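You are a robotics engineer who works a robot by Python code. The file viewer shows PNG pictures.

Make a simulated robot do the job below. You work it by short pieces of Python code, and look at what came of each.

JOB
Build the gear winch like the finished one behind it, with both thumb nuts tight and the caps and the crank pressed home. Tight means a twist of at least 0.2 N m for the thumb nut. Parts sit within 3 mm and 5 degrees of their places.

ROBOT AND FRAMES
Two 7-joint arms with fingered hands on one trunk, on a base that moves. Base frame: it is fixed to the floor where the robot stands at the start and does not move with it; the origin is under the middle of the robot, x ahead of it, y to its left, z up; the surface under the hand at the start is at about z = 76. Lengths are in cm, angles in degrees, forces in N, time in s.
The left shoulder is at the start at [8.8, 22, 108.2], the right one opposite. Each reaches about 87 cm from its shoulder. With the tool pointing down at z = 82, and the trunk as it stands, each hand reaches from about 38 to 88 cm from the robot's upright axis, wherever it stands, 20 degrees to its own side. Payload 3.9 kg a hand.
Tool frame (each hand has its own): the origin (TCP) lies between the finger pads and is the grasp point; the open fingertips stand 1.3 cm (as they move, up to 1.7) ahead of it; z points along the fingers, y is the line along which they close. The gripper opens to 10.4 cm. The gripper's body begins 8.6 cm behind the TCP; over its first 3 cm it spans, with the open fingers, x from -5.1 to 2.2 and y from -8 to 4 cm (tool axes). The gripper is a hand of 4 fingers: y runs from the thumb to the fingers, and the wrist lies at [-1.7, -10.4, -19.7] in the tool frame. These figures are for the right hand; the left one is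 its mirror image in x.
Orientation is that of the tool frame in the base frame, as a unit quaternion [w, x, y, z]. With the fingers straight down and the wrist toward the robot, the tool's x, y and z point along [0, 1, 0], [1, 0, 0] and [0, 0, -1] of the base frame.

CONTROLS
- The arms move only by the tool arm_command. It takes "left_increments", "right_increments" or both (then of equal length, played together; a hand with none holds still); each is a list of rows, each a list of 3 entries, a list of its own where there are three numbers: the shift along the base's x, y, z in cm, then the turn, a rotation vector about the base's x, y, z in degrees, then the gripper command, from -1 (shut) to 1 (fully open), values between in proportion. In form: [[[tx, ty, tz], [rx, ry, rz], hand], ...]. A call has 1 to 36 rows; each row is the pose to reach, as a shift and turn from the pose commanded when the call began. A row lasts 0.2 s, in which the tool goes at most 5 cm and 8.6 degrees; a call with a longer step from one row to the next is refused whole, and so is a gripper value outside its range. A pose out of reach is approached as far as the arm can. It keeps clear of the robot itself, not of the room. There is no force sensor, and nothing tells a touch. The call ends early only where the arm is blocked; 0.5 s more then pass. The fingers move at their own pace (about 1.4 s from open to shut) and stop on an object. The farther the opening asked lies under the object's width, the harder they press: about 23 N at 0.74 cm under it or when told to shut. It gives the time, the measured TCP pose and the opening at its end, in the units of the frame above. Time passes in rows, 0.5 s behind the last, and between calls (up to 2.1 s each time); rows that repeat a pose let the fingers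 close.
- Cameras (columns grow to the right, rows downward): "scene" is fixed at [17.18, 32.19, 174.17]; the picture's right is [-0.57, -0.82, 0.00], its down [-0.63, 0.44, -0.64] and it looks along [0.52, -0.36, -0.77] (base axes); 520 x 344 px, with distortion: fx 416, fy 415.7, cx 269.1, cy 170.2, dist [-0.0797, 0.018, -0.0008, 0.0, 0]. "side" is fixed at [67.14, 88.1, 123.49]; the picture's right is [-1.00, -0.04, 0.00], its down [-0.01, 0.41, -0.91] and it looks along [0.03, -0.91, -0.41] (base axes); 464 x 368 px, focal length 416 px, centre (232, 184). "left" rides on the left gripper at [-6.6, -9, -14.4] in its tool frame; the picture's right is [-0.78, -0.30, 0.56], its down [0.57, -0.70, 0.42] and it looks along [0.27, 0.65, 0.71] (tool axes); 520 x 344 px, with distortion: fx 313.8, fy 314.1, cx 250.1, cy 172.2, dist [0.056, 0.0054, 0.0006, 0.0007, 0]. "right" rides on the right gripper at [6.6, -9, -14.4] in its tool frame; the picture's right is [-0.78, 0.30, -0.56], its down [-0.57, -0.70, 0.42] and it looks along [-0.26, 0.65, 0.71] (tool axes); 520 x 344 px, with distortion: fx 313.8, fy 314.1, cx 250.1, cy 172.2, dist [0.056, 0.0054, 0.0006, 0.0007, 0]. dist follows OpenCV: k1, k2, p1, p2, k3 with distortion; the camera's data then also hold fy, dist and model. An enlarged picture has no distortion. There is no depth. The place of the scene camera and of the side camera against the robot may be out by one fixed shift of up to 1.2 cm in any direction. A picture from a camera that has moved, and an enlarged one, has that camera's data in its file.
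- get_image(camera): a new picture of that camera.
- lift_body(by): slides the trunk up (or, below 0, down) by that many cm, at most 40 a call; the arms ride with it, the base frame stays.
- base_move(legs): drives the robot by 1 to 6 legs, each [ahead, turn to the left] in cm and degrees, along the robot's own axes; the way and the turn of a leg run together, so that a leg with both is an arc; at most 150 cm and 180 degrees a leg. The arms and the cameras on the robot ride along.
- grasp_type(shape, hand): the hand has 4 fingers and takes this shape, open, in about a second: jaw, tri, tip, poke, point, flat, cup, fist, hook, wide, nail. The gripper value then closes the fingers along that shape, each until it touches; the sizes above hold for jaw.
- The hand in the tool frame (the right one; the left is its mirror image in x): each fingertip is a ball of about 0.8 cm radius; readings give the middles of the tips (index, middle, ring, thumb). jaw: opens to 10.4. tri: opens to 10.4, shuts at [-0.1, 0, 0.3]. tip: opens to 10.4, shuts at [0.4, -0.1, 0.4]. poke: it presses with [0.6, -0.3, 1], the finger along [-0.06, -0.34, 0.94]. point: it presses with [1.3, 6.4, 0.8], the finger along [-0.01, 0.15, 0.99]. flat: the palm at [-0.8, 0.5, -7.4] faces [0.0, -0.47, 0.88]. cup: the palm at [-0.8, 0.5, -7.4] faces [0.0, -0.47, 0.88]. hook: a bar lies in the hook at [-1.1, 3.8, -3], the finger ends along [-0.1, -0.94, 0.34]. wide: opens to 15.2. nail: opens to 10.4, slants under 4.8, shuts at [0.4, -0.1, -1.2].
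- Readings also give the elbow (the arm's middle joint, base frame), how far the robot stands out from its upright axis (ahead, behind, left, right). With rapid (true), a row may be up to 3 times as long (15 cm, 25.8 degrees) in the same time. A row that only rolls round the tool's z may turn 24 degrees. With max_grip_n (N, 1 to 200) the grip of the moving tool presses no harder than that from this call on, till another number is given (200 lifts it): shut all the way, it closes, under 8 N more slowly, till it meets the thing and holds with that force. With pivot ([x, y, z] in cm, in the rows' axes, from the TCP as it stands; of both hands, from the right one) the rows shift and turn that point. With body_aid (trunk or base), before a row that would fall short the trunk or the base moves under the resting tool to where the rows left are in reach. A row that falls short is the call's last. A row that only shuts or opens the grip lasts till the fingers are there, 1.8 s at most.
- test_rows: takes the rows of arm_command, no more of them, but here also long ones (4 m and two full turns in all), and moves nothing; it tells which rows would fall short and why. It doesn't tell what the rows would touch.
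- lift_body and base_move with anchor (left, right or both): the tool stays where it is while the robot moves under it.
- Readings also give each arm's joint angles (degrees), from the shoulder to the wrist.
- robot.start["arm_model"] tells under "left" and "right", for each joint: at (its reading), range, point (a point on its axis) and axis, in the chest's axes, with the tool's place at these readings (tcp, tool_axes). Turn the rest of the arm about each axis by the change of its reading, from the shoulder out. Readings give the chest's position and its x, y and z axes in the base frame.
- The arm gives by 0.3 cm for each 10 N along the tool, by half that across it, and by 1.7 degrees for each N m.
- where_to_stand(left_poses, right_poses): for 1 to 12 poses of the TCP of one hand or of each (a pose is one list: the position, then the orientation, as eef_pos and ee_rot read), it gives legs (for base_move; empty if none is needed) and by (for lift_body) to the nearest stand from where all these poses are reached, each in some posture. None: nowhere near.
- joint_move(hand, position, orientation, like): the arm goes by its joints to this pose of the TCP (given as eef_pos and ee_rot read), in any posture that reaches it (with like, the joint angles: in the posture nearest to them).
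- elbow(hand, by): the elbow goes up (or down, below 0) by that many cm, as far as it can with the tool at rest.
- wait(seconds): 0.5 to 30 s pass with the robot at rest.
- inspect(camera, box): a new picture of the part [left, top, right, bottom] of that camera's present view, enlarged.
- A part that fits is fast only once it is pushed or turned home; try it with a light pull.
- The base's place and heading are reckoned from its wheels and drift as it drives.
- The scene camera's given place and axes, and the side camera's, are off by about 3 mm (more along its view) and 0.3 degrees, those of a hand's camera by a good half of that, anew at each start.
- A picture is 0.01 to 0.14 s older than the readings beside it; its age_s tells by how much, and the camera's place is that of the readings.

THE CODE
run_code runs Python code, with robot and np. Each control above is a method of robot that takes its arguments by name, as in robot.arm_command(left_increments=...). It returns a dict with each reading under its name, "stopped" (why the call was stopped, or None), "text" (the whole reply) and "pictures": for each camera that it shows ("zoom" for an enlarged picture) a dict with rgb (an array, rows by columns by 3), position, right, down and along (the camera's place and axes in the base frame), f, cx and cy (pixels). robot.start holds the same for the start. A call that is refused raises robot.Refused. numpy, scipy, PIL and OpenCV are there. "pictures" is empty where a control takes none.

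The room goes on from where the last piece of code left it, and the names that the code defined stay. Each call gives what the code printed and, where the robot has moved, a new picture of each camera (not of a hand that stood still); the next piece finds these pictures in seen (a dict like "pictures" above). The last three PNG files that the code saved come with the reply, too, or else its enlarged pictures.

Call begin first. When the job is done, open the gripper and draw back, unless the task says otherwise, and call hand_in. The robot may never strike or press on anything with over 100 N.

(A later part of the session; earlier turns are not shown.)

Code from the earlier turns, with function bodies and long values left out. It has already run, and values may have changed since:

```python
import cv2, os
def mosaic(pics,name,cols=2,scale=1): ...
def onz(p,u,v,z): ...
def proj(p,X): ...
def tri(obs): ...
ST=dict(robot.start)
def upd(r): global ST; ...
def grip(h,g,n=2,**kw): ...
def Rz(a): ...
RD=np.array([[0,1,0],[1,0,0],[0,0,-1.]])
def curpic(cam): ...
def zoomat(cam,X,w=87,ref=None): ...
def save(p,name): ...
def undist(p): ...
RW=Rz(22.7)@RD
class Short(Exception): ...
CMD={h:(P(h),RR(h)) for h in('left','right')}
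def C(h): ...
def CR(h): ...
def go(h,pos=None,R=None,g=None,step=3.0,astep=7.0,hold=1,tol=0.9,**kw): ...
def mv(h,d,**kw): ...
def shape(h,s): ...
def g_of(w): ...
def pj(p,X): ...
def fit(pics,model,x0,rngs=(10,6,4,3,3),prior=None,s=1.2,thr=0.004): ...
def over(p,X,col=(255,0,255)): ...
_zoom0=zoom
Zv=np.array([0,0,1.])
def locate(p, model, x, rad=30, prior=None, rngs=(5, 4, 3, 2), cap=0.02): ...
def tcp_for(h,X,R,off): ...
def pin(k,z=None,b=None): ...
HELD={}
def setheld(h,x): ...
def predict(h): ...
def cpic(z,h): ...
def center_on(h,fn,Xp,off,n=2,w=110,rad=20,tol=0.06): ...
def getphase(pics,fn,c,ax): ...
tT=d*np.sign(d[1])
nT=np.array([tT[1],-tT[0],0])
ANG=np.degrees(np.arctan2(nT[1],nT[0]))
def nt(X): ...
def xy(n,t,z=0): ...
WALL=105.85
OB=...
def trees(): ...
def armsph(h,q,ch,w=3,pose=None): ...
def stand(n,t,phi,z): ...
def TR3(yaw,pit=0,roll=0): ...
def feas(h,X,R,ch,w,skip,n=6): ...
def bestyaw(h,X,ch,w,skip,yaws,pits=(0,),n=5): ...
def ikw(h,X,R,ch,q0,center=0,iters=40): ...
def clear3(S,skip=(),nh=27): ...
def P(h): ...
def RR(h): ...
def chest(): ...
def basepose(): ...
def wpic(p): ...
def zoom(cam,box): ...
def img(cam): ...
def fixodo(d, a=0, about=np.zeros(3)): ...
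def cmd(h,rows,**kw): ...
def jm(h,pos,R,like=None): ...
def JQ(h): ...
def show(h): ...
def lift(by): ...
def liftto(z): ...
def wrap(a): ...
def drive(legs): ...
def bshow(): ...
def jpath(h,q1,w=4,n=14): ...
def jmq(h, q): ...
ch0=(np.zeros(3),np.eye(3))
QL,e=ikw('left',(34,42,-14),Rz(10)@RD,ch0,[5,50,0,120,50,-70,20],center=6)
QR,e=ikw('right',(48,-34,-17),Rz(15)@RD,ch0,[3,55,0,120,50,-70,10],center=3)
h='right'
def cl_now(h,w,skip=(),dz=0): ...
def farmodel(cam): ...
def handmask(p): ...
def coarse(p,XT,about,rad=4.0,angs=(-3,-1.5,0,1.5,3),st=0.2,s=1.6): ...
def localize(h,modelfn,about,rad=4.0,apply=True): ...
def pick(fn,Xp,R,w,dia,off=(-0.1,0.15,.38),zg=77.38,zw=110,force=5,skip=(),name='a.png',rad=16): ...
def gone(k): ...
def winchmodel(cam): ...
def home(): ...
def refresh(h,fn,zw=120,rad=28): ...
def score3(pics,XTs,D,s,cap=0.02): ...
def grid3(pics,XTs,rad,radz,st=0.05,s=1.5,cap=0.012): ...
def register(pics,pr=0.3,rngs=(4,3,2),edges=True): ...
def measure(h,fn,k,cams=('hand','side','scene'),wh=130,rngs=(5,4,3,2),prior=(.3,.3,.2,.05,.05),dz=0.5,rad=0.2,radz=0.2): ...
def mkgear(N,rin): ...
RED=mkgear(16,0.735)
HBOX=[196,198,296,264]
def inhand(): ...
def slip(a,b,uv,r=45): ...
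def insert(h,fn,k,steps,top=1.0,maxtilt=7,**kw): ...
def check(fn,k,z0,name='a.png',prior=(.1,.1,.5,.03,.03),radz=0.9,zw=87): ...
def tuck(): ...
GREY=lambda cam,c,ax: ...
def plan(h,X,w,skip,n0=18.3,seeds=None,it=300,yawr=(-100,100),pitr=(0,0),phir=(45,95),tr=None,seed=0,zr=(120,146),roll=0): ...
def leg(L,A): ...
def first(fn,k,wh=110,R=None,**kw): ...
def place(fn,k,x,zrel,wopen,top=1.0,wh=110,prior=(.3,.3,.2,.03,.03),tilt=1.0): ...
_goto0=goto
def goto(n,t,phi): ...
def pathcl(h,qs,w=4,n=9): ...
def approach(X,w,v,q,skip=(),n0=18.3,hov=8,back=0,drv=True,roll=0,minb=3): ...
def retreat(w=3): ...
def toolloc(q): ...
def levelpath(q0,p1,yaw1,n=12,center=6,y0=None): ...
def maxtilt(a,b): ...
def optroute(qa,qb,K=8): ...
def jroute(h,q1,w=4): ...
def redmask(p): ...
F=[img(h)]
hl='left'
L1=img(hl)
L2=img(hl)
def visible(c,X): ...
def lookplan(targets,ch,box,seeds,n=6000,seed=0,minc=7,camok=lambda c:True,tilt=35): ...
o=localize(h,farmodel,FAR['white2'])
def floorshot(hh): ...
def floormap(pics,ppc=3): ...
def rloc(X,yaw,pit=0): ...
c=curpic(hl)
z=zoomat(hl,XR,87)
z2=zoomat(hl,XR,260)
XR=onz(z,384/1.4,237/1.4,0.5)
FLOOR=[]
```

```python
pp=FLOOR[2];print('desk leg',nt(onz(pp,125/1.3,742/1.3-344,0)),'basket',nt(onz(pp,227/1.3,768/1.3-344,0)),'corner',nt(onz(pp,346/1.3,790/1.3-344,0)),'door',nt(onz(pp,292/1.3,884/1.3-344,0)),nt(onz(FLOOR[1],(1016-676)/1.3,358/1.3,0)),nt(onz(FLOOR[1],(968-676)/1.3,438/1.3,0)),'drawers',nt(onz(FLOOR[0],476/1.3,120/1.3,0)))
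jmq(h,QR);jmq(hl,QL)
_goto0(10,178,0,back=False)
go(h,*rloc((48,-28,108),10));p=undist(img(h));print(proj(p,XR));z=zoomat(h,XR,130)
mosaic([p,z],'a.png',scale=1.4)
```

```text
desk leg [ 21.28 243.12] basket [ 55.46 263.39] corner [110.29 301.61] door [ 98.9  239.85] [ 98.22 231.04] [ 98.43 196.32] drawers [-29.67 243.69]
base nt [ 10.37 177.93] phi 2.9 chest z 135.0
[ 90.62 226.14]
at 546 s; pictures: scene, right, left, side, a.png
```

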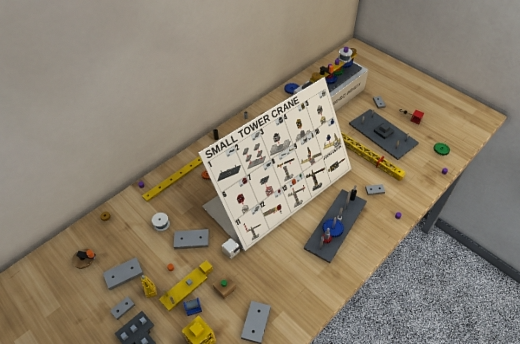

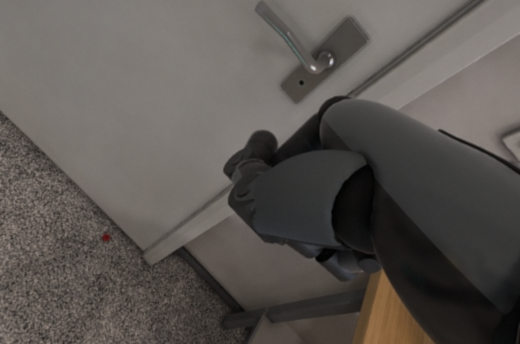

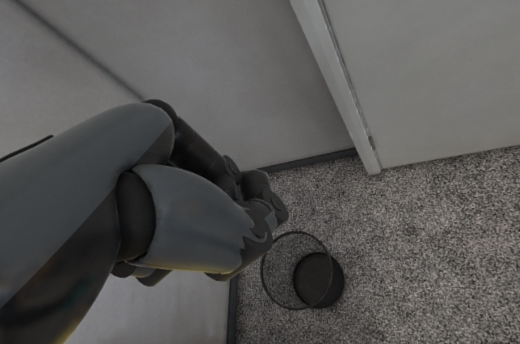

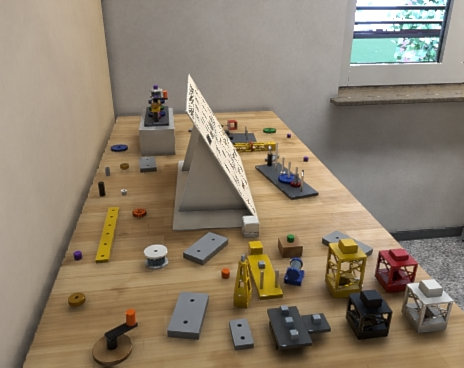

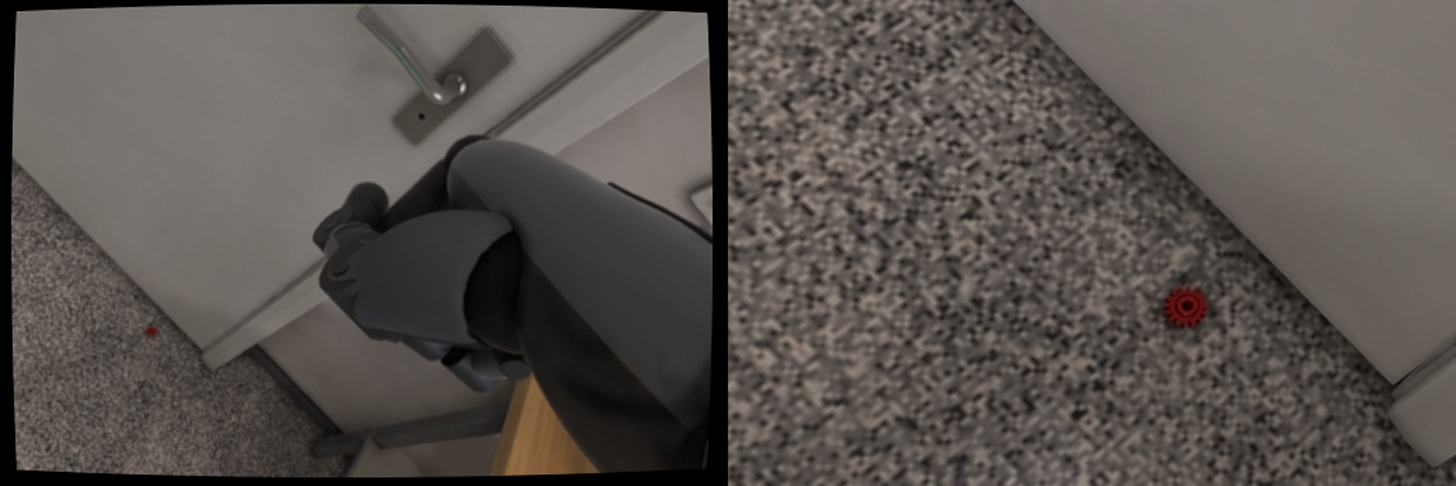

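```python
XR=onz(z,(1187-728)/1.4,304/1.4,1.0);XR[2]=0;print('gear',nt(XR))
print('door',[nt(onz(z,(u-728)/1.4,v/1.4,0)) for u,v in((1015,2),(1395,385),(1390,412),(1440,466))],[nt(onz(p,u/1.4,v/1.4,0)) for u,v in((15,160),(255,350),(345,470),(312,447))])
print('table end',[nt(onz(p,u/1.4,v/1.4,76)) for u,v in((527,385),(495,470))])
OBS=dict(OB);WALL0=WALL
ch=stand(33,178,0,56)
for yaw in(0,-20,-40):
    for pit in (0,8):
        q_,e=ikw(h,XR+[0,0,1.4],TR3(yaw,pit),ch,[10,30,-30,70,10,-50,40],center=4);S=armsph(h,q_,ch,3.6)
        print(yaw,pit,q_.round(0),round(e,2),'max n',round((S[:,:3]@nT+S[:,3]).max(),1),'min t',round((S[:,:3]@tT-S[:,3]).min(),1))
for hh,q_ in((h,QR),(hl,QL)):
    S=armsph(hh,q_,ch,3.6);print(hh,[(round((S[:,:3]@d-S[:,3]).min()),round((S[:,:3]@d+S[:,3]).max())) for d in(nT,tT,Zv)])
```

```text
gear [ 92.31 162.84]
door [array([ 99.3 , 185.16]), array([ 98.07, 149.45]), array([ 96.52, 148.44]), array([ 96.17, 143.47])] [array([100.68, 219.55]), array([108.72, 138.33]), array([101.14,  94.68]), array([ 99.39, 107.3 ])]
table end [array([100.83, 110.62]), array([ 83.77, 112.74])]
0 0 [ 16.  19. -38.  73.  -2. -46.  47.] 0.0 max n 98.4 min t 143.0
0 8 [ 11.  17. -36.  73. -16. -38.  54.] 0.0 max n 97.9 min t 143.3
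-20 0 [ 16.  12. -36.  69. -15. -56.  68.] 0.0 max n 97.7 min t 146.1
-20 8 [ 13.  11. -36.  68. -29. -51.  76.] 0.0 max n 97.2 min t 146.5
-40 0 [ 20.   6. -34.  61. -22. -67.  86.] 0.0 max n 96.8 min t 149.4
-40 8 [ 17.   4. -35.  59. -34. -65.  93.] 0.0 max n 96.4 min t 149.9
right [(34, 87), (123, 162), (38, 63)]
left [(20, 72), (194, 233), (37, 64)]
at 546 s; pictures: none, as the robot has not moved
```

```python
TR_={};WALL=96.0
QLn,e=ikw(hl,(46,26,-14),Rz(0)@RD,ch0,[30,25,-25,125,20,-95,40]);QRn,e2=ikw(h,(44,-20,-24),Rz(-15)@RD,ch0,[10,25,-30,125,15,-85,50]);print(QLn.round(),e,QRn.round(),e2)
ch=stand(34,178,0,60)
for hh,q_ in((h,QRn),(hl,QLn)):
    S=armsph(hh,q_,ch,3.6);print(hh,[(round((S[:,:3]@d-S[:,3]).min()),round((S[:,:3]@d+S[:,3]).max())) for d in(nT,tT,Zv)])
assert max(e,e2)<0.2
jmq(hl,QLn);jmq(h,QRn);shape(h,'tri');grip(h,g_of(3.6),1)
_goto0(33,178,0,back=False);print(ST['stands out']);show(h)
lift(-38);lift(-35);bshow()
go(h,XR+[0,0,22]-nT*8,TR3(-35));show(h)
p=undist(img(h));z=zoomat(h,XR,200);mosaic([p,z],'a.png',scale=1.4)
```

```text
[  14.   36.    1.  141.   34. -112.   33.] 1.8259395421268658 [   3.   29.  -25.  141.    0. -106.   49.] 1.3191562200716271
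right [(35, 84), (137, 169), (28, 66)]
left [(36, 87), (194, 223), (32, 70)]
Traceback (most recent call last):
  File "code80", line 7, in <module>
    assert max(e,e2)<0.2
           ^^^^^^^^^^^^^
AssertionError
at 546 s; pictures: none, as the robot has not moved
```

```python
QLn,e=ikw(hl,(51,27,-15),Rz(0)@RD,ch0,QLn);QRn,e2=ikw(h,(49,-20,-24),Rz(-15)@RD,ch0,QRn);print(QLn.round(),e,QRn.round(),e2)
ch=stand(30,178,0,60)
for hh,q_ in((h,QRn),(hl,QLn)):
    S=armsph(hh,q_,ch,3.6);print(hh,[(round((S[:,:3]@d-S[:,3]).min()),round((S[:,:3]@d+S[:,3]).max())) for d in(nT,tT,Zv)])
assert max(e,e2)<0.2
jmq(hl,QLn);jmq(h,QRn);shape(h,'tri');grip(h,g_of(3.6),1)
lift(-38);lift(-35)
_goto0(29,178,0,back=False);print(ST['stands out']);show(h)
go(h,XR+[0,0,22]-nT*9,TR3(-35));show(h)
p=undist(img(h));z=zoomat(h,XR,200);mosaic([p,z],'a.png',scale=1.4)
```

```text
[  18.   37.   -1.  134.   33. -107.   30.] 0.000644153883193419 [  11.   28.  -23.  134.    4. -104.   48.] 0.001969744173048789
right [(32, 85), (138, 170), (29, 66)]
left [(32, 87), (194, 223), (33, 69)]
base nt [ 29.02 178.05] phi -0.0 chest z 62.2
[55.4, 23.5, 55.1, 47.2]
right [ 47.03 169.49  38.12] nt [ 77.79 157.76] open 3.62 J [13, 40, -27, 136, 13, -102, 59]
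right [ 51.57 175.55  21.86] nt [ 83.38 162.86] open 3.63 J [18, 25, -44, 102, -6, -92, 83]
at 568 s; pictures: scene, right, left, side, a.png
```

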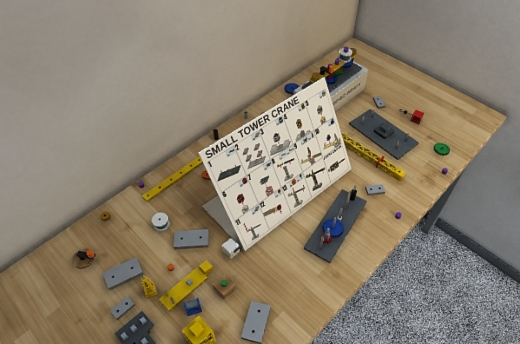

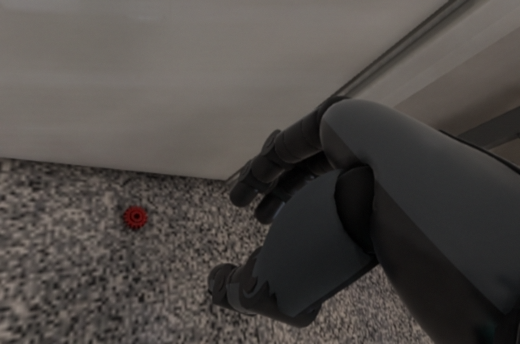

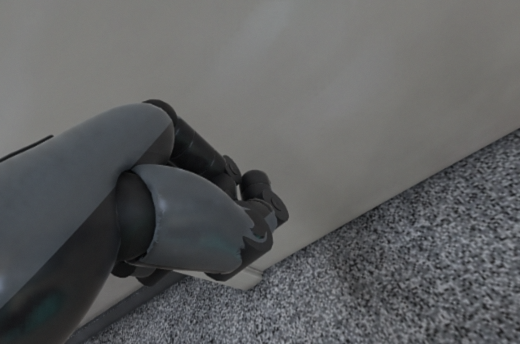

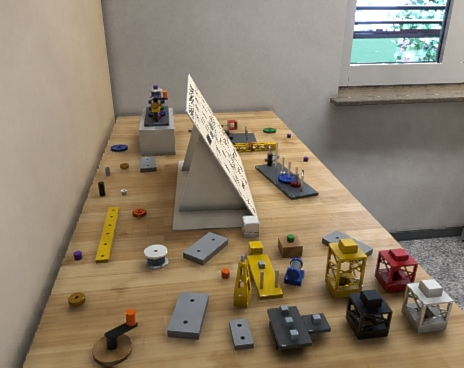

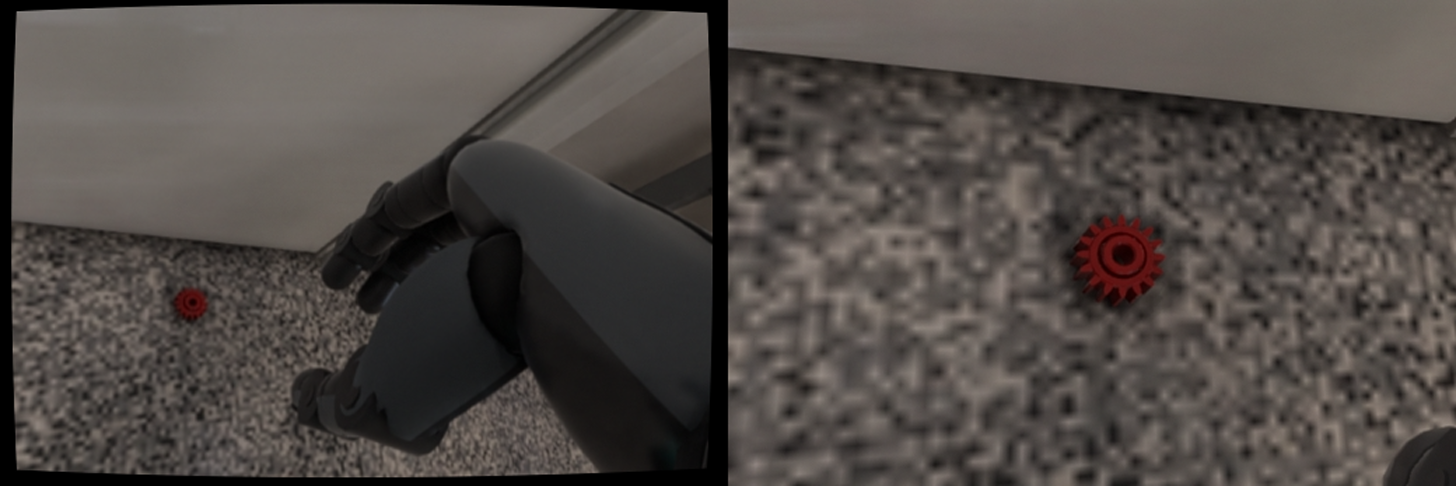

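```python
zA=z;oA=(zA,(1124-728)/1.4,254/1.4);XR=onz(*oA,1.08);XR[2]=0;print('gear',nt(XR),'door',[nt(onz(zA,(u-728)/1.4,v/1.4,0.8)) for u,v in((730,48),(1448,122))])
lift(-4)
go(h,XR+[0,0,8]-nT*2,TR3(-45),hold=2);show(h)
z=zoomat(h,XR,130)
x,q=locate(z,lambda x,p:RED(p['position'],np.array([x[0],x[1],0]),Zv),XR[:2],40);u,v_=pj(z,np.array([[x[0],x[1],1.08]]))[0];print(x,q,tri([oA,(z,u,v_)]))
ph,s_=getphase([z],RED,np.r_[x,0],Zv);y,q=fit([z],lambda x,p:RED(p['position'],x[:3],Zv,x[3]),np.r_[x,0,ph],rngs=(3,2,2),prior=[1,1,1,3]);print(y,q)
p=undist(img(h));mosaic([p,over(z,RED(z['position'],y[:3],Zv,y[3])[0])],'a.png',scale=1.4)
```

```text
gear [ 91.59 162.21] door [array([ 97.88, 172.61]), array([ 96.96, 149.17])]
right [ 57.68 176.12   7.57] nt [ 89.49 162.29] open 3.63 J [27, 15, -46, 68, -7, -78, 95]
[ 59.84 176.32] [49] (array([ 59.73, 176.46,   1.3 ]), [0.06, 0.06])
[ 59.8  176.46   0.31   7.57] [138]
at 570 s; pictures: scene, right, left, side, a.png
```

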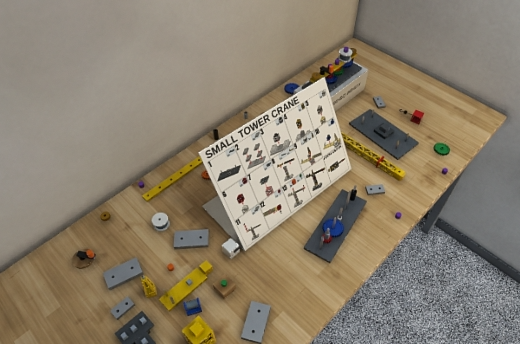

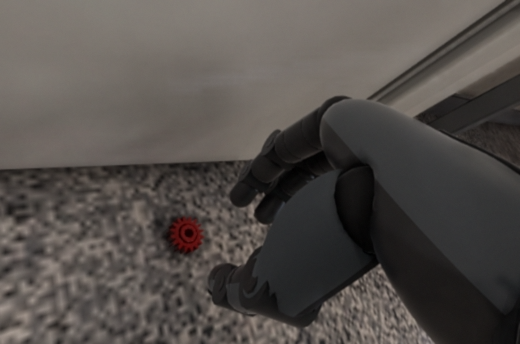

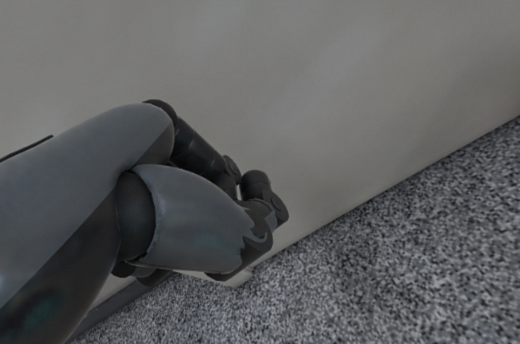

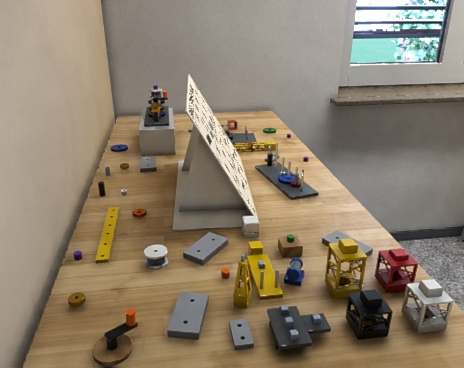

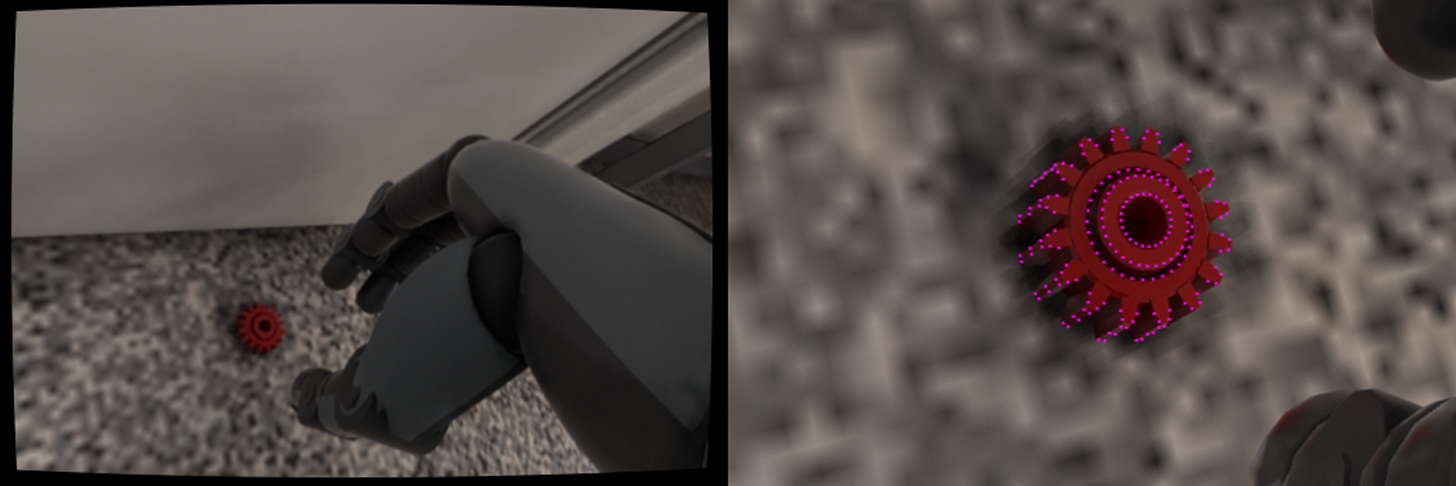

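```python
def touch(h,X,maxd=0.9,st=0.09):
    u,v_=proj(curpic(h),X);box=[int(u-45),int(v_-30),int(u+45),int(v_+30)]
    z=zoom(h,box);uv=pj(z,np.array(X)[None])[0];ex=pj(z,(np.array(X)+Zv*st)[None])[0]-uv;get=lambda:cv2.GaussianBlur(_zoom0(h,box)['rgb'].astype(np.float32),(0,0),1.0)
    ref=get();pos=[0.0];zs=[C(h)[2]]
    for i in range(int(maxd/st)):
        mv(h,[0,0,-st],hold=1);s=slip(ref,get(),uv,r=40);pos.append((s[0]*ex[0]+s[1]*ex[1])/(ex@ex)*st);zs.append(C(h)[2])
        if i>=2 and pos[-1]-pos[-3]<0.35*2*st and (zs[0]-zs[-1])-pos[-1]>0.17: break
    print(' touch',np.round(pos,2),'cmd',round(zs[-1],2),'read',round(P(h)[2],2));return zs[0]-pos[-1]
def pick(fn,Xp,R,w,dia,off=(0.0,0.18,.38),zg=None,zw=110,force=6,skip=(),name='a.png',rad=16,top=1.08):
    Xp=np.array(Xp,float);low=zg is None;zg=Xp[2]+(1.5 if low else zg);t=tcp_for(h,np.r_[Xp[:2],zg-0.38],R,off)
    go(h,t+[0,0,4.5],R,g=g_of(w),step=1.5,hold=2)
    z=zoomat(h,Xp+[0,0,.6],zw);x,q=locate(z,lambda x,p:fn(p['position'],np.array([x[0],x[1],Xp[2]]),Zv),Xp[:2],40);print(' seen',x-Xp[:2],q)
    o0=over(z,fn(z['position'],np.r_[x,Xp[2]],Zv)[0])
    if np.linalg.norm(x-Xp[:2])>0.7: save(o0,name);raise Short('far off')
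    Xp[:2]=x;t=tcp_for(h,np.r_[Xp[:2],zg-0.38],R,off)
    go(h,t+[0,0,2.2],R,step=1.2);print(' clear',cl_now(h,w,skip,-2.2));go(h,t+[0,0,0.25],R,step=0.8,hold=2)
    Xp,o1=center_on(h,fn,Xp,off,w=zw,rad=rad)
    if low:
        grip(h,g_of(dia+0.35),2,max_grip_n=force);zc=touch(h,Xp+Zv*top,maxd=1.1);mv(h,[0,0,zc-0.03-C(h)[2]]);zb=C(h)[2]-1.3
    else: mv(h,[0,0,-0.25]);grip(h,g_of(dia+0.3),1,max_grip_n=force);zb=Xp[2]
    grip(h,-1,4,max_grip_n=force);setheld(h,np.r_[Xp[:2],zb,0,0])
    mv(h,[0,0,2.4],step=0.8);print(' open',ST['right_opening'],ST['right_fingertips'])
    z2=zoomat(h,predict(h)[:3]+[0,0,.8],zw);o2=over(z2,fn(z2['position'],predict(h)[:3],Zv)[0])
    mosaic([o0,o1,o2],name,cols=3)
mv(h,[0,0,.2],hold=2);dz=P(h)[2]-C(h)[2];mv(h,[0,0,-.2],hold=2);dz=(dz+P(h)[2]-C(h)[2])/2;print(dz);CMD[h]=(C(h)+[0,0,dz],CR(h))
WALL=97.4
pick(RED,[59.8,176.45,0.2],TR3(-55,2),3.6,2.4,zw=120,force=7)
```

```text
-0.2149999999999994
 seen [-0.09  0.02] [50]
 clear (2.2, 99.0, '', 99.0)
 part [ 59.66 176.24] [53] off [-0.2   0.12]
 part [ 59.68 176.13] [49] off [-0.07  0.1 ]
 part [ 59.68 176.18] [51] off [ 0.04 -0.04]
 touch [0.   0.11 0.07 0.15 0.1 ] cmd 1.58 read 1.8
 open 0.44 [[0.73, 0.57, 0.35], [-1.11, 0.76, 0.36], [-2.99, -0.47, -6.35], [0.06, -1.24, 0.25]]
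at 584 s; pictures: scene, right, side, a.png
```

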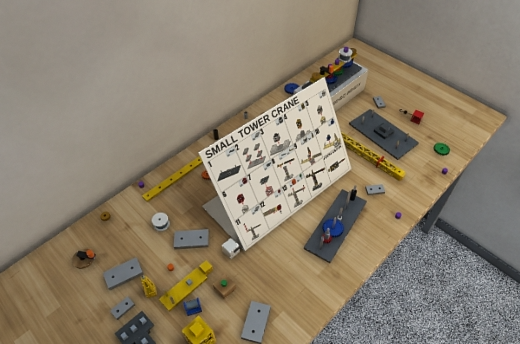

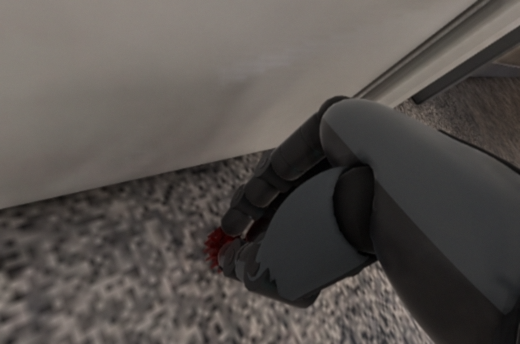

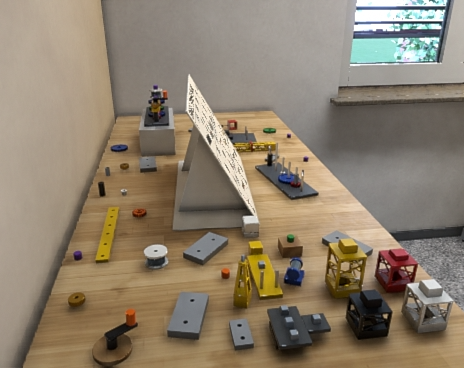

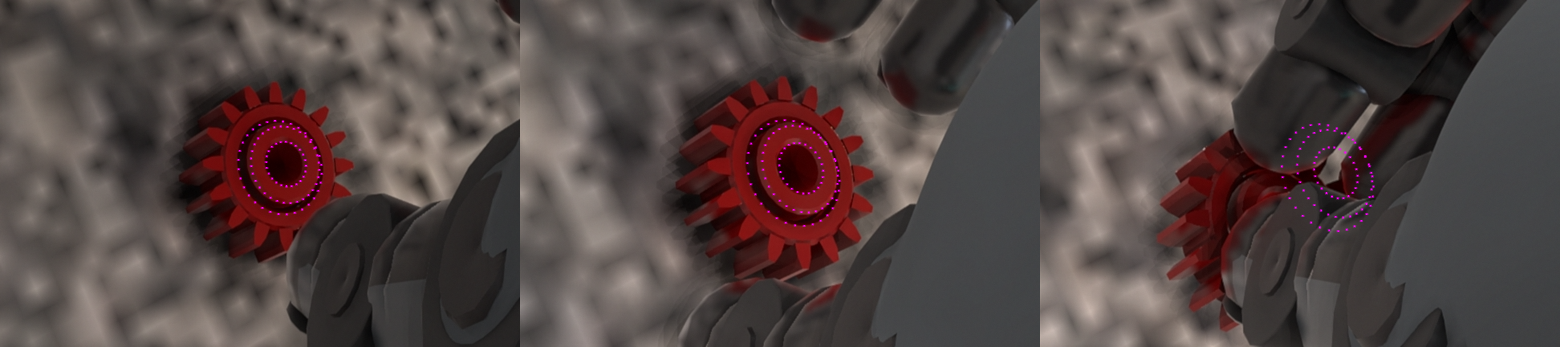

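```python
grip(h,g_of(3.8),2);R=CR(h)
z=zoomat(h,[59.68,176.18,0.8],120);x,q=locate(z,lambda x,p:RED(p['position'],np.array([x[0],x[1],0.2]),Zv),[59.68,176.18],50);print(x,q)
Xp=np.r_[x,0.2];go(h,tcp_for(h,np.r_[x,1.9],R,[0,.18,.38]),step=0.8,hold=2)
Xp,o1=center_on(h,RED,Xp,[0,.18,.38],w=120,rad=16)
def touch(h,X,maxd=1.3,st=0.12,over_=0.25):
    u,v_=proj(curpic(h),X);box=[int(u-45),int(v_-30),int(u+45),int(v_+30)]
    z=zoom(h,box);uv=pj(z,np.array(X)[None])[0];ex=pj(z,(np.array(X)+Zv*st)[None])[0]-uv;get=lambda:cv2.GaussianBlur(_zoom0(h,box)['rgb'].astype(np.float32),(0,0),1.0)
    ref=get();pos=[0.0];zs=[C(h)[2]];rd=[P(h)[2]]
    for i in range(int(maxd/st)):
        mv(h,[0,0,-st],hold=1);s=slip(ref,get(),uv,r=40);pos.append((s[0]*ex[0]+s[1]*ex[1])/(ex@ex)*st);zs.append(C(h)[2]);rd.append(P(h)[2])
        if i>=3 and pos[-1]-pos[-4]<0.3*3*st and (zs[0]-zs[-1])-pos[-1]>over_: break
    print(' touch cmd',np.round(zs,2),'\n  img',np.round(zs[0]-np.array(pos),2),'\n  read',np.round(rd,2));return zs[0]-max(pos)
zc=touch(h,Xp+Zv*1.08);z2=zoomat(h,Xp+Zv*.6,130);print(zc,ST['right_fingertips']);mv(h,[0,0,zc+0.1-C(h)[2]]);mosaic([o1,z2],'a.png')
```

```text
[ 59.02 175.54] [21]
 part [ 58.85 175.33] [20] off [-0.27  0.02]
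 part [ 58.67 175.09] [23] off [-0.3   0.03]
 part [ 58.73 175.12] [26] off [0.06 0.03]
 touch cmd [2.27 2.15 2.03 1.91 1.79 1.67 1.55 1.43 1.31 1.19 1.07] 
  img [2.27 2.15 2.04 1.89 1.82 1.75 1.66 1.5  1.44 1.31 1.29] 
  read [2.52 2.26 2.12 1.96 1.91 1.79 1.7  1.62 1.49 1.46 1.5 ]
1.2922207122275444 [[0.86, 2.66, 0.42], [-1.11, 2.7, 0.44], [-3.08, -0.78, -5.43], [-0.12, -2.78, 0.21]]
at 593 s; pictures: scene, right, side, a.png
```

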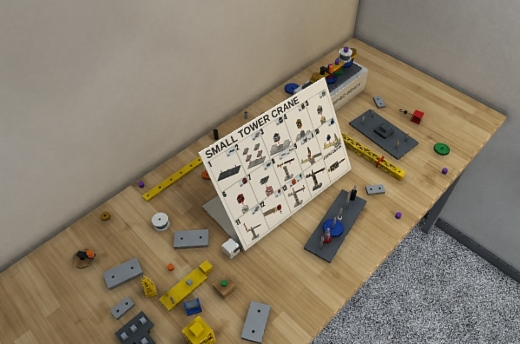

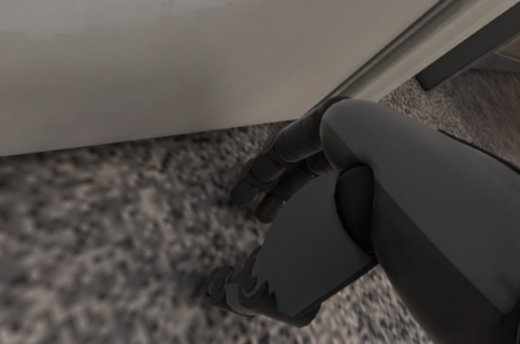

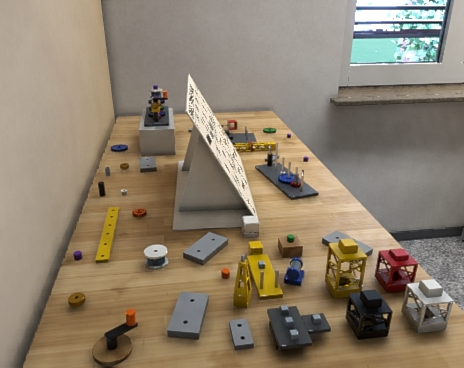

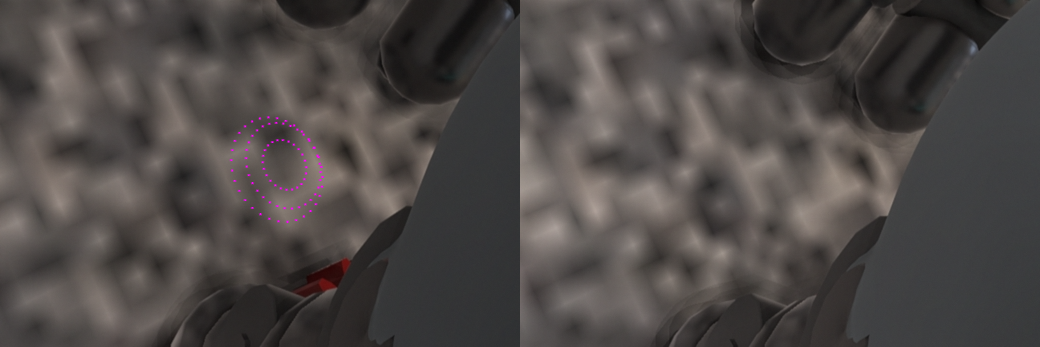

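```python
mv(h,[0,0,2],step=0.7);mv(h,np.array([0,0,7])-nT*2.5,hold=2)
p=undist(img(h));m=redmask(p);n,l,st,c=cv2.connectedComponentsWithStats(cv2.dilate(m,np.ones((3,3))));i=1+np.argmax(st[1:,4]) if n>1 else None
if i: XR=onz(p,*c[i],0.8);print(nt(XR),st[i]);z=zoomat(h,XR,110);mosaic([p,z],'a.png',scale=1.3)
```

```text
[ 87.65 161.09] [163 257  34  36 926]
at 595 s; pictures: scene, right, side, a.png
```

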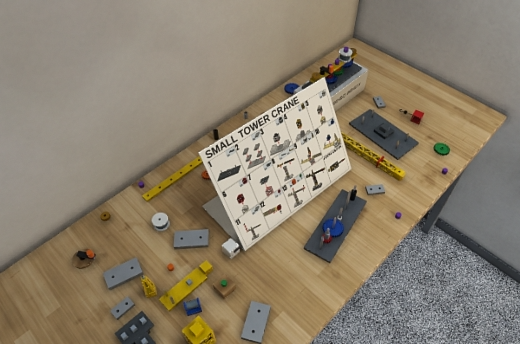

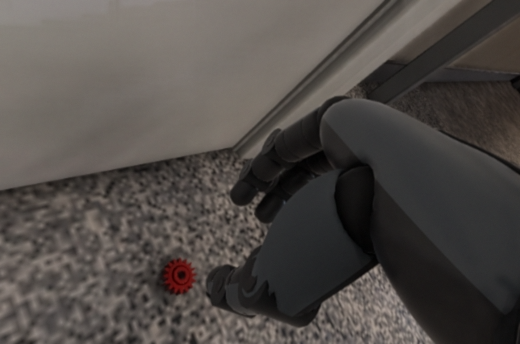

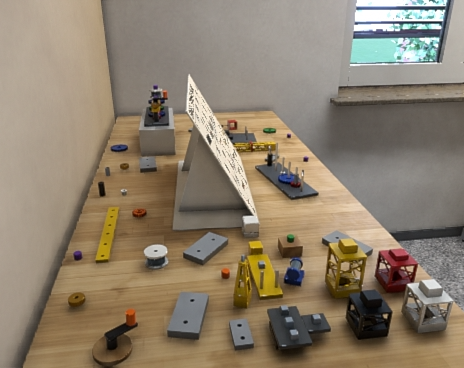

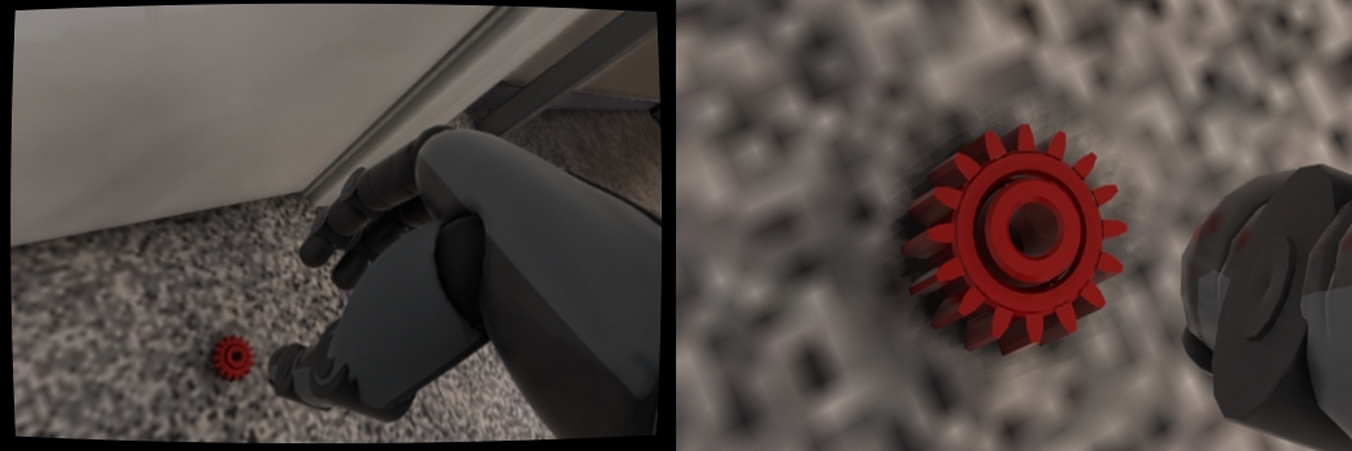

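```python
def center_on(h,fn,Xp,off,n=2,w=110,rad=20,tol=0.07,minq=0.42):
    off=np.array(off,float)*([1,1,1] if h=='right' else [-1,1,1])
    for i in range(n+1):
        z=zoomat(h,np.array(Xp)+[0,0,.6],w);zc=cpic(z,h);zc['position'][2]=0.5*(zc['position'][2]+z['position'][2])
        x,q=locate(zc,lambda x,p:fn(p['position'],np.array([x[0],x[1],Xp[2]]),Zv),Xp[:2],rad);Xp=np.r_[x,Xp[2]];M=fn(zc['position'],Xp,Zv)[0]
        zz=C(h)[2];t=np.r_[x,zz-0.38];e=CR(h).T@(t-C(h))-off;e[2]=0;print(' part',x,q,'off',e[:2])
        if q[0]<minq*len(M): save(over(zc,M),'a.png');raise Short('poor match')
        if np.linalg.norm(e)<tol or i==n: break
        d=CR(h)@e;d[2]=0
        if np.linalg.norm(d)>0.8: raise Short('big offset')
        mv(h,d*(1 if i==0 else 0.7),hold=2)
    return Xp,over(zc,M)
def span(h='right'):
    f=np.array(ST[h+'_fingertips']);return round(float((f[0,1]+f[1,1])/2-f[3,1]),2)
def pick(fn,Xp,R,w,dia,off=(0.0,0.18,.38),zg=None,zw=110,force=6,skip=(),name='a.png',rad=24,top=1.08):
    Xp=np.array(Xp,float);low=zg is None;zg=Xp[2]+(1.5 if low else zg);t=tcp_for(h,np.r_[Xp[:2],zg-0.38],R,off)
    go(h,t+[0,0,4.5],R,g=g_of(w),step=1.5,hold=2)
    z=zoomat(h,Xp+[0,0,.6],zw);x,q=locate(z,lambda x,p:fn(p['position'],np.array([x[0],x[1],Xp[2]]),Zv),Xp[:2],40);print(' seen',x-Xp[:2],q)
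    M=fn(z['position'],np.r_[x,Xp[2]],Zv)[0];o0=over(z,M)
    if np.linalg.norm(x-Xp[:2])>0.7 or q[0]<0.4*len(M): save(o0,name);raise Short('far off')
    Xp[:2]=x;t=tcp_for(h,np.r_[Xp[:2],zg-0.38],R,off)
    go(h,t+[0,0,2.2],R,step=1.2);print(' clear',cl_now(h,w,skip,-2.2));go(h,t+[0,0,0.25],R,step=0.8,hold=2)
    Xp,o1=center_on(h,fn,Xp,off,w=zw,rad=rad)
    if low:
        zc=touch(h,Xp+Zv*top,maxd=1.1,st=0.11,over_=0.22);mv(h,[0,0,zc-0.08-C(h)[2]]);zb=C(h)[2]-1.2
    else: mv(h,[0,0,-0.25]);zb=Xp[2]
    grip(h,g_of(dia+0.3),1,max_grip_n=force);grip(h,-1,4,max_grip_n=force);setheld(h,np.r_[Xp[:2],zb,0,0]);s0=span()
    mv(h,[0,0,2.4],step=0.8);print(' span',s0,span(),ST['right_fingertips'])
    z2=zoomat(h,predict(h)[:3]+[0,0,.8],zw);o2=over(z2,fn(z2['position'],predict(h)[:3],Zv)[0])
    mosaic([o0,o1,o2],name,cols=3)
x,q=locate(z,lambda x,p:RED(p['position'],np.array([x[0],x[1],0.2]),Zv),XR[:2],40);print(x,q)
pick(RED,np.r_[x,0.2],TR3(-40,2),3.6,2.4,zw=120,force=7)
```

```text
[ 56.05 174.58] [50]
 seen [-0.3   0.13] [46]
 clear (5.8, 99.0, '', 99.0)
 part [ 55.79 174.4 ] [56] off [-0.25  0.18]
 part [ 55.8  174.38] [57] off [-0.01  0.03]
 touch cmd [1.94 1.83 1.72 1.61 1.5  1.39 1.28 1.17 1.06 0.95 0.84] 
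  img [1.94 1.82 1.81 1.67 1.55 1.37 1.33 1.17 1.17 1.15 1.17] 
  read [2.13 2.01 1.77 1.72 1.53 1.61 1.37 1.39 1.38 1.36 1.36]
 span 3.1 3.2 [[0.78, 1.33, 0.32], [-1.11, 1.52, 0.4], [-3.0, -0.46, -6.41], [-0.09, -1.77, 0.33]]
at 609 s; pictures: scene, right, side, a.png
```

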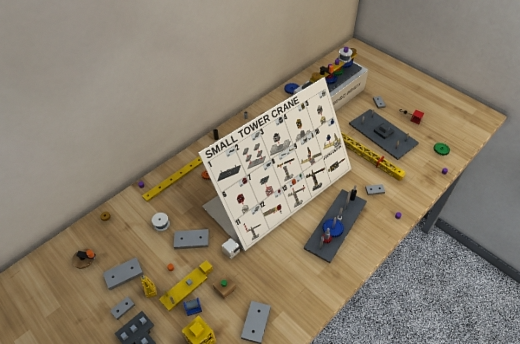

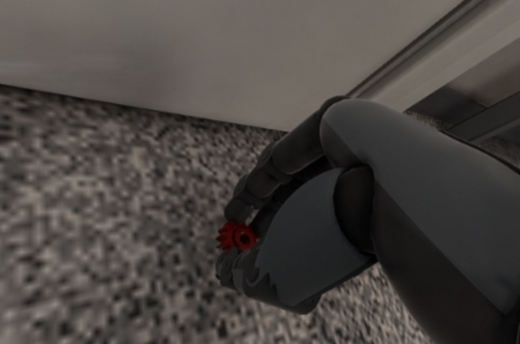

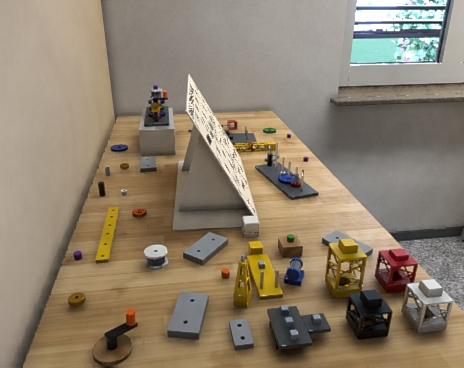

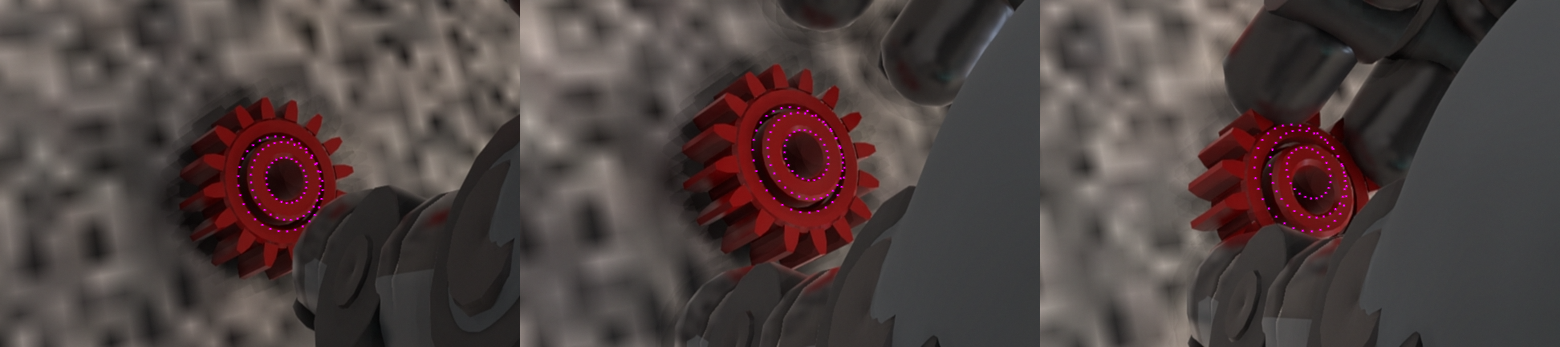

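```python
z=zoom(h,HBOX);uv0=pj(z,(P(h)+RR(h)@HELD[h][0]+Zv*1.0)[None])[0];ref0=inhand()
def held(tag=''):
    s=slip(ref0,inhand(),uv0,r=55);print(' held',tag,s,span(),np.array(ST['right_fingertips'])[[0,1,3]].round(2).tolist());return s
upd(robot.wait(seconds=20));held('wait')
for d in ([-5,0,0],[0,0,4]):
    cmd(h,[[d,[0,0,0],-1],[[0,0,0],[0,0,0],-1]]*3);held('shake')
cmd(h,[[[0,0,0],[0,0,8*s],-1] for s in(1,2,1,0,-1,-2,-1,0)]);held('twist')
upd(robot.wait(seconds=20));held('wait')
```

```text
held wait (-2, 5, 0.72) 3.16 [[0.78, 1.33, 0.32], [-1.16, 1.3, 0.41], [0.06, -1.84, 0.29]]
 held shake (0, 6, 0.68) 3.1 [[0.78, 1.33, 0.32], [-1.16, 1.3, 0.41], [-0.07, -1.79, 0.35]]
 held shake (-3, 6, 0.6) 3.1 [[0.78, 1.33, 0.32], [-1.16, 1.3, 0.41], [-0.07, -1.79, 0.35]]
 held twist (-3, 5, 0.58) 3.1 [[0.78, 1.33, 0.32], [-1.16, 1.3, 0.41], [-0.07, -1.79, 0.35]]
 held wait (-2, 2, 0.76) 3.1 [[0.78, 1.33, 0.32], [-1.16, 1.3, 0.41], [-0.07, -1.79, 0.35]]
at 655 s; pictures: scene, side, 910_zoom.png, 912_zoom.png, 914_zoom.png
```

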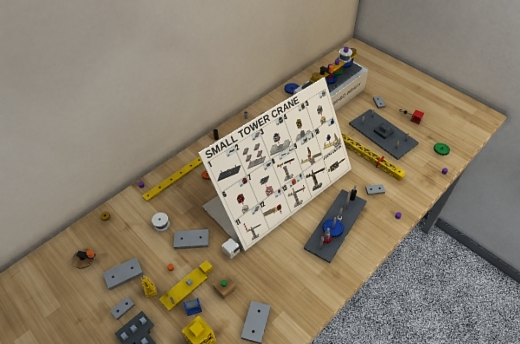

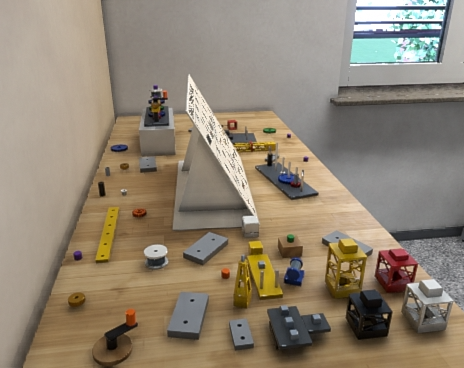

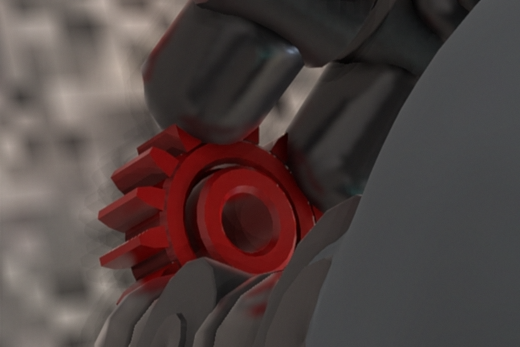

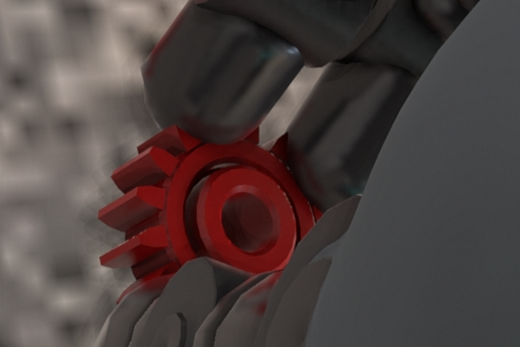

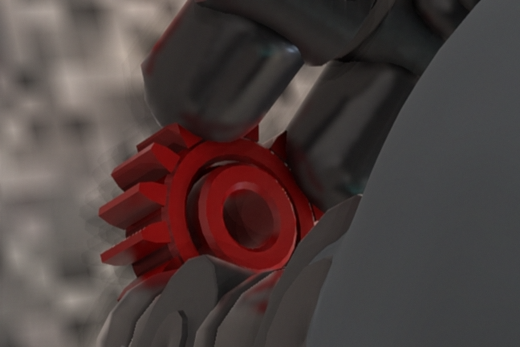

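```python
def chk(tag=''):
    s=slip(ref0,inhand(),uv0,r=55);sp=span()
    if sp<chk.sp-0.35 or (np.hypot(s[0],s[1])>22 and s[2]>0.45): raise Short(f'hold changed {tag} {s} {sp}')
    print(' ok',tag,s,sp,end=';')
def mark(top=1.0):
    global ref0,uv0
    z=zoom(h,HBOX);uv0=pj(z,(P(h)+RR(h)@HELD[h][0]+Zv*top)[None])[0];ref0=inhand();chk.sp=span()
mark()
go(h,*rloc((52,-22,30),-15),step=2);chk('up');_goto0(6,178,0,back=True);chk('back')
lift(38);lift(135-chest()[0][2]);chk('lift');OB=OBS;TR_=trees();WALL=WALL0
go(h,*rloc((50,-30,114),10),step=2);jmq(hl,QL)
_goto0(2,0,-ANG,back=True);chk('drive')
liftto(129.2);go(h,[50,-29,106],RW,step=2);o=localize(h,winchmodel,pin(2),rad=10);bshow();save(o,'a.png');chk()
```

```text
ok up (0, 0, 0.76) 3.1;base nt [  6.36 177.94] phi -0.1 chest z 58.1
 ok back (0, 0, 0.74) 3.1; ok lift (-1, 0, 0.69) 3.12;Traceback (most recent call last):
  File "code88", line 13, in <module>
    _goto0(2,0,-ANG,back=True);chk('drive')
    ~~~~~~^^^^^^^^^^^^^^^^^^^^
  File "code55", line 12, in goto
    if abs(L)>0.7: leg(0,wrap(hd-a));leg(L,0)
                                     ~~~^^^^^
  File "code57", line 3, in leg
    p0,a0=basepose();drive([[L,A/KT]]);p1,a1=basepose();da=wrap(a1-a0)
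                     ~~~~~^^^^^^^^^^^^
  File "code44", line 43, in drive
    r=upd(robot.base_move(legs=[[float(a),float(b)] for a,b in legs]));sync('left');sync('right')
          ~~~~~~~~~~~~~~~^^^^^^^^^^^^^^^^^^^^^^^^^^^^^^^^^^^^^^^^^^^^
Refused: -178.0050915635349 is not a number from -150 to 150
at 680 s; pictures: scene, right, left, side, 919_zoom.png, 922_zoom.png, 925_zoom.png
```

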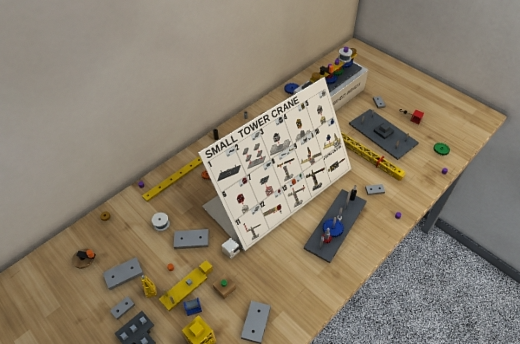

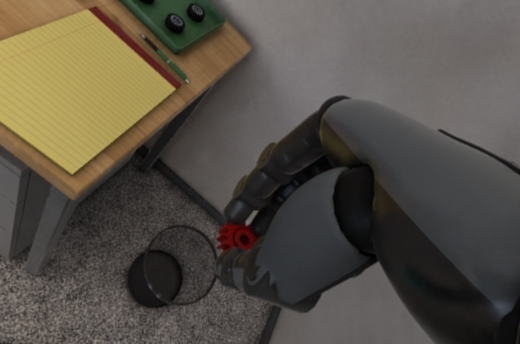

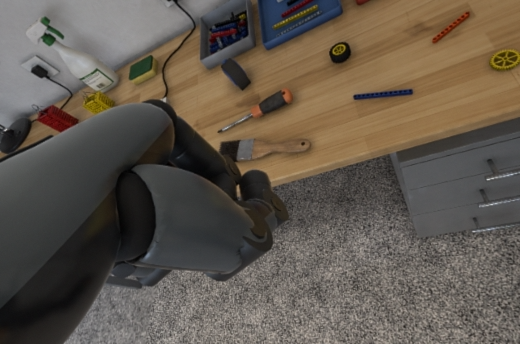

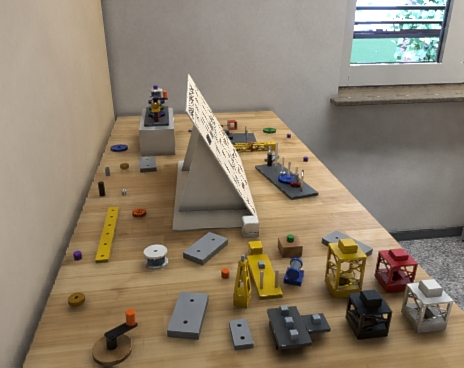

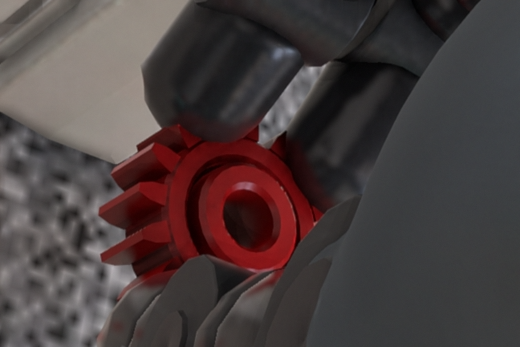

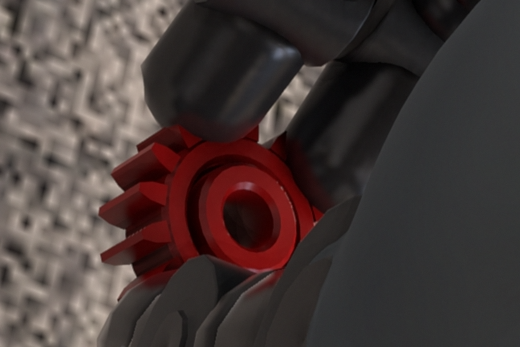

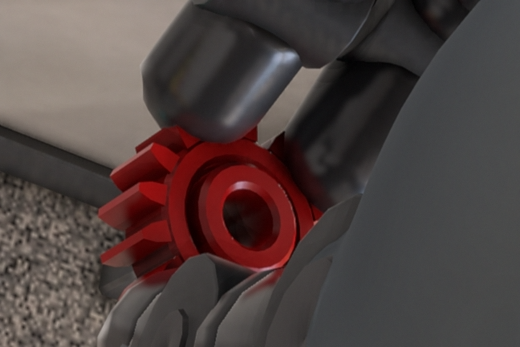

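```python
leg(-90,0);chk('half');_goto0(2,0,-ANG,back=True);chk('drive')
liftto(129.2);go(h,[50,-29,106],RW,step=2);o=localize(h,winchmodel,pin(2),rad=10);bshow();save(o,'a.png');chk()
```

```text
ok half (1, 0, 0.41) 2.98;base nt [1.91 3.02] phi -7.1 chest z 135.2
 ok drive (4, 2, 0.48) 3.02; loc [-8.23 -4.43 -4.97] ratio 1.15 [264]
base nt [8.32 2.18] phi -2.2 chest z 129.2
 ok  (3, 2, 0.31) 3.03;
at 698 s; pictures: scene, right, left, side, a.png
```

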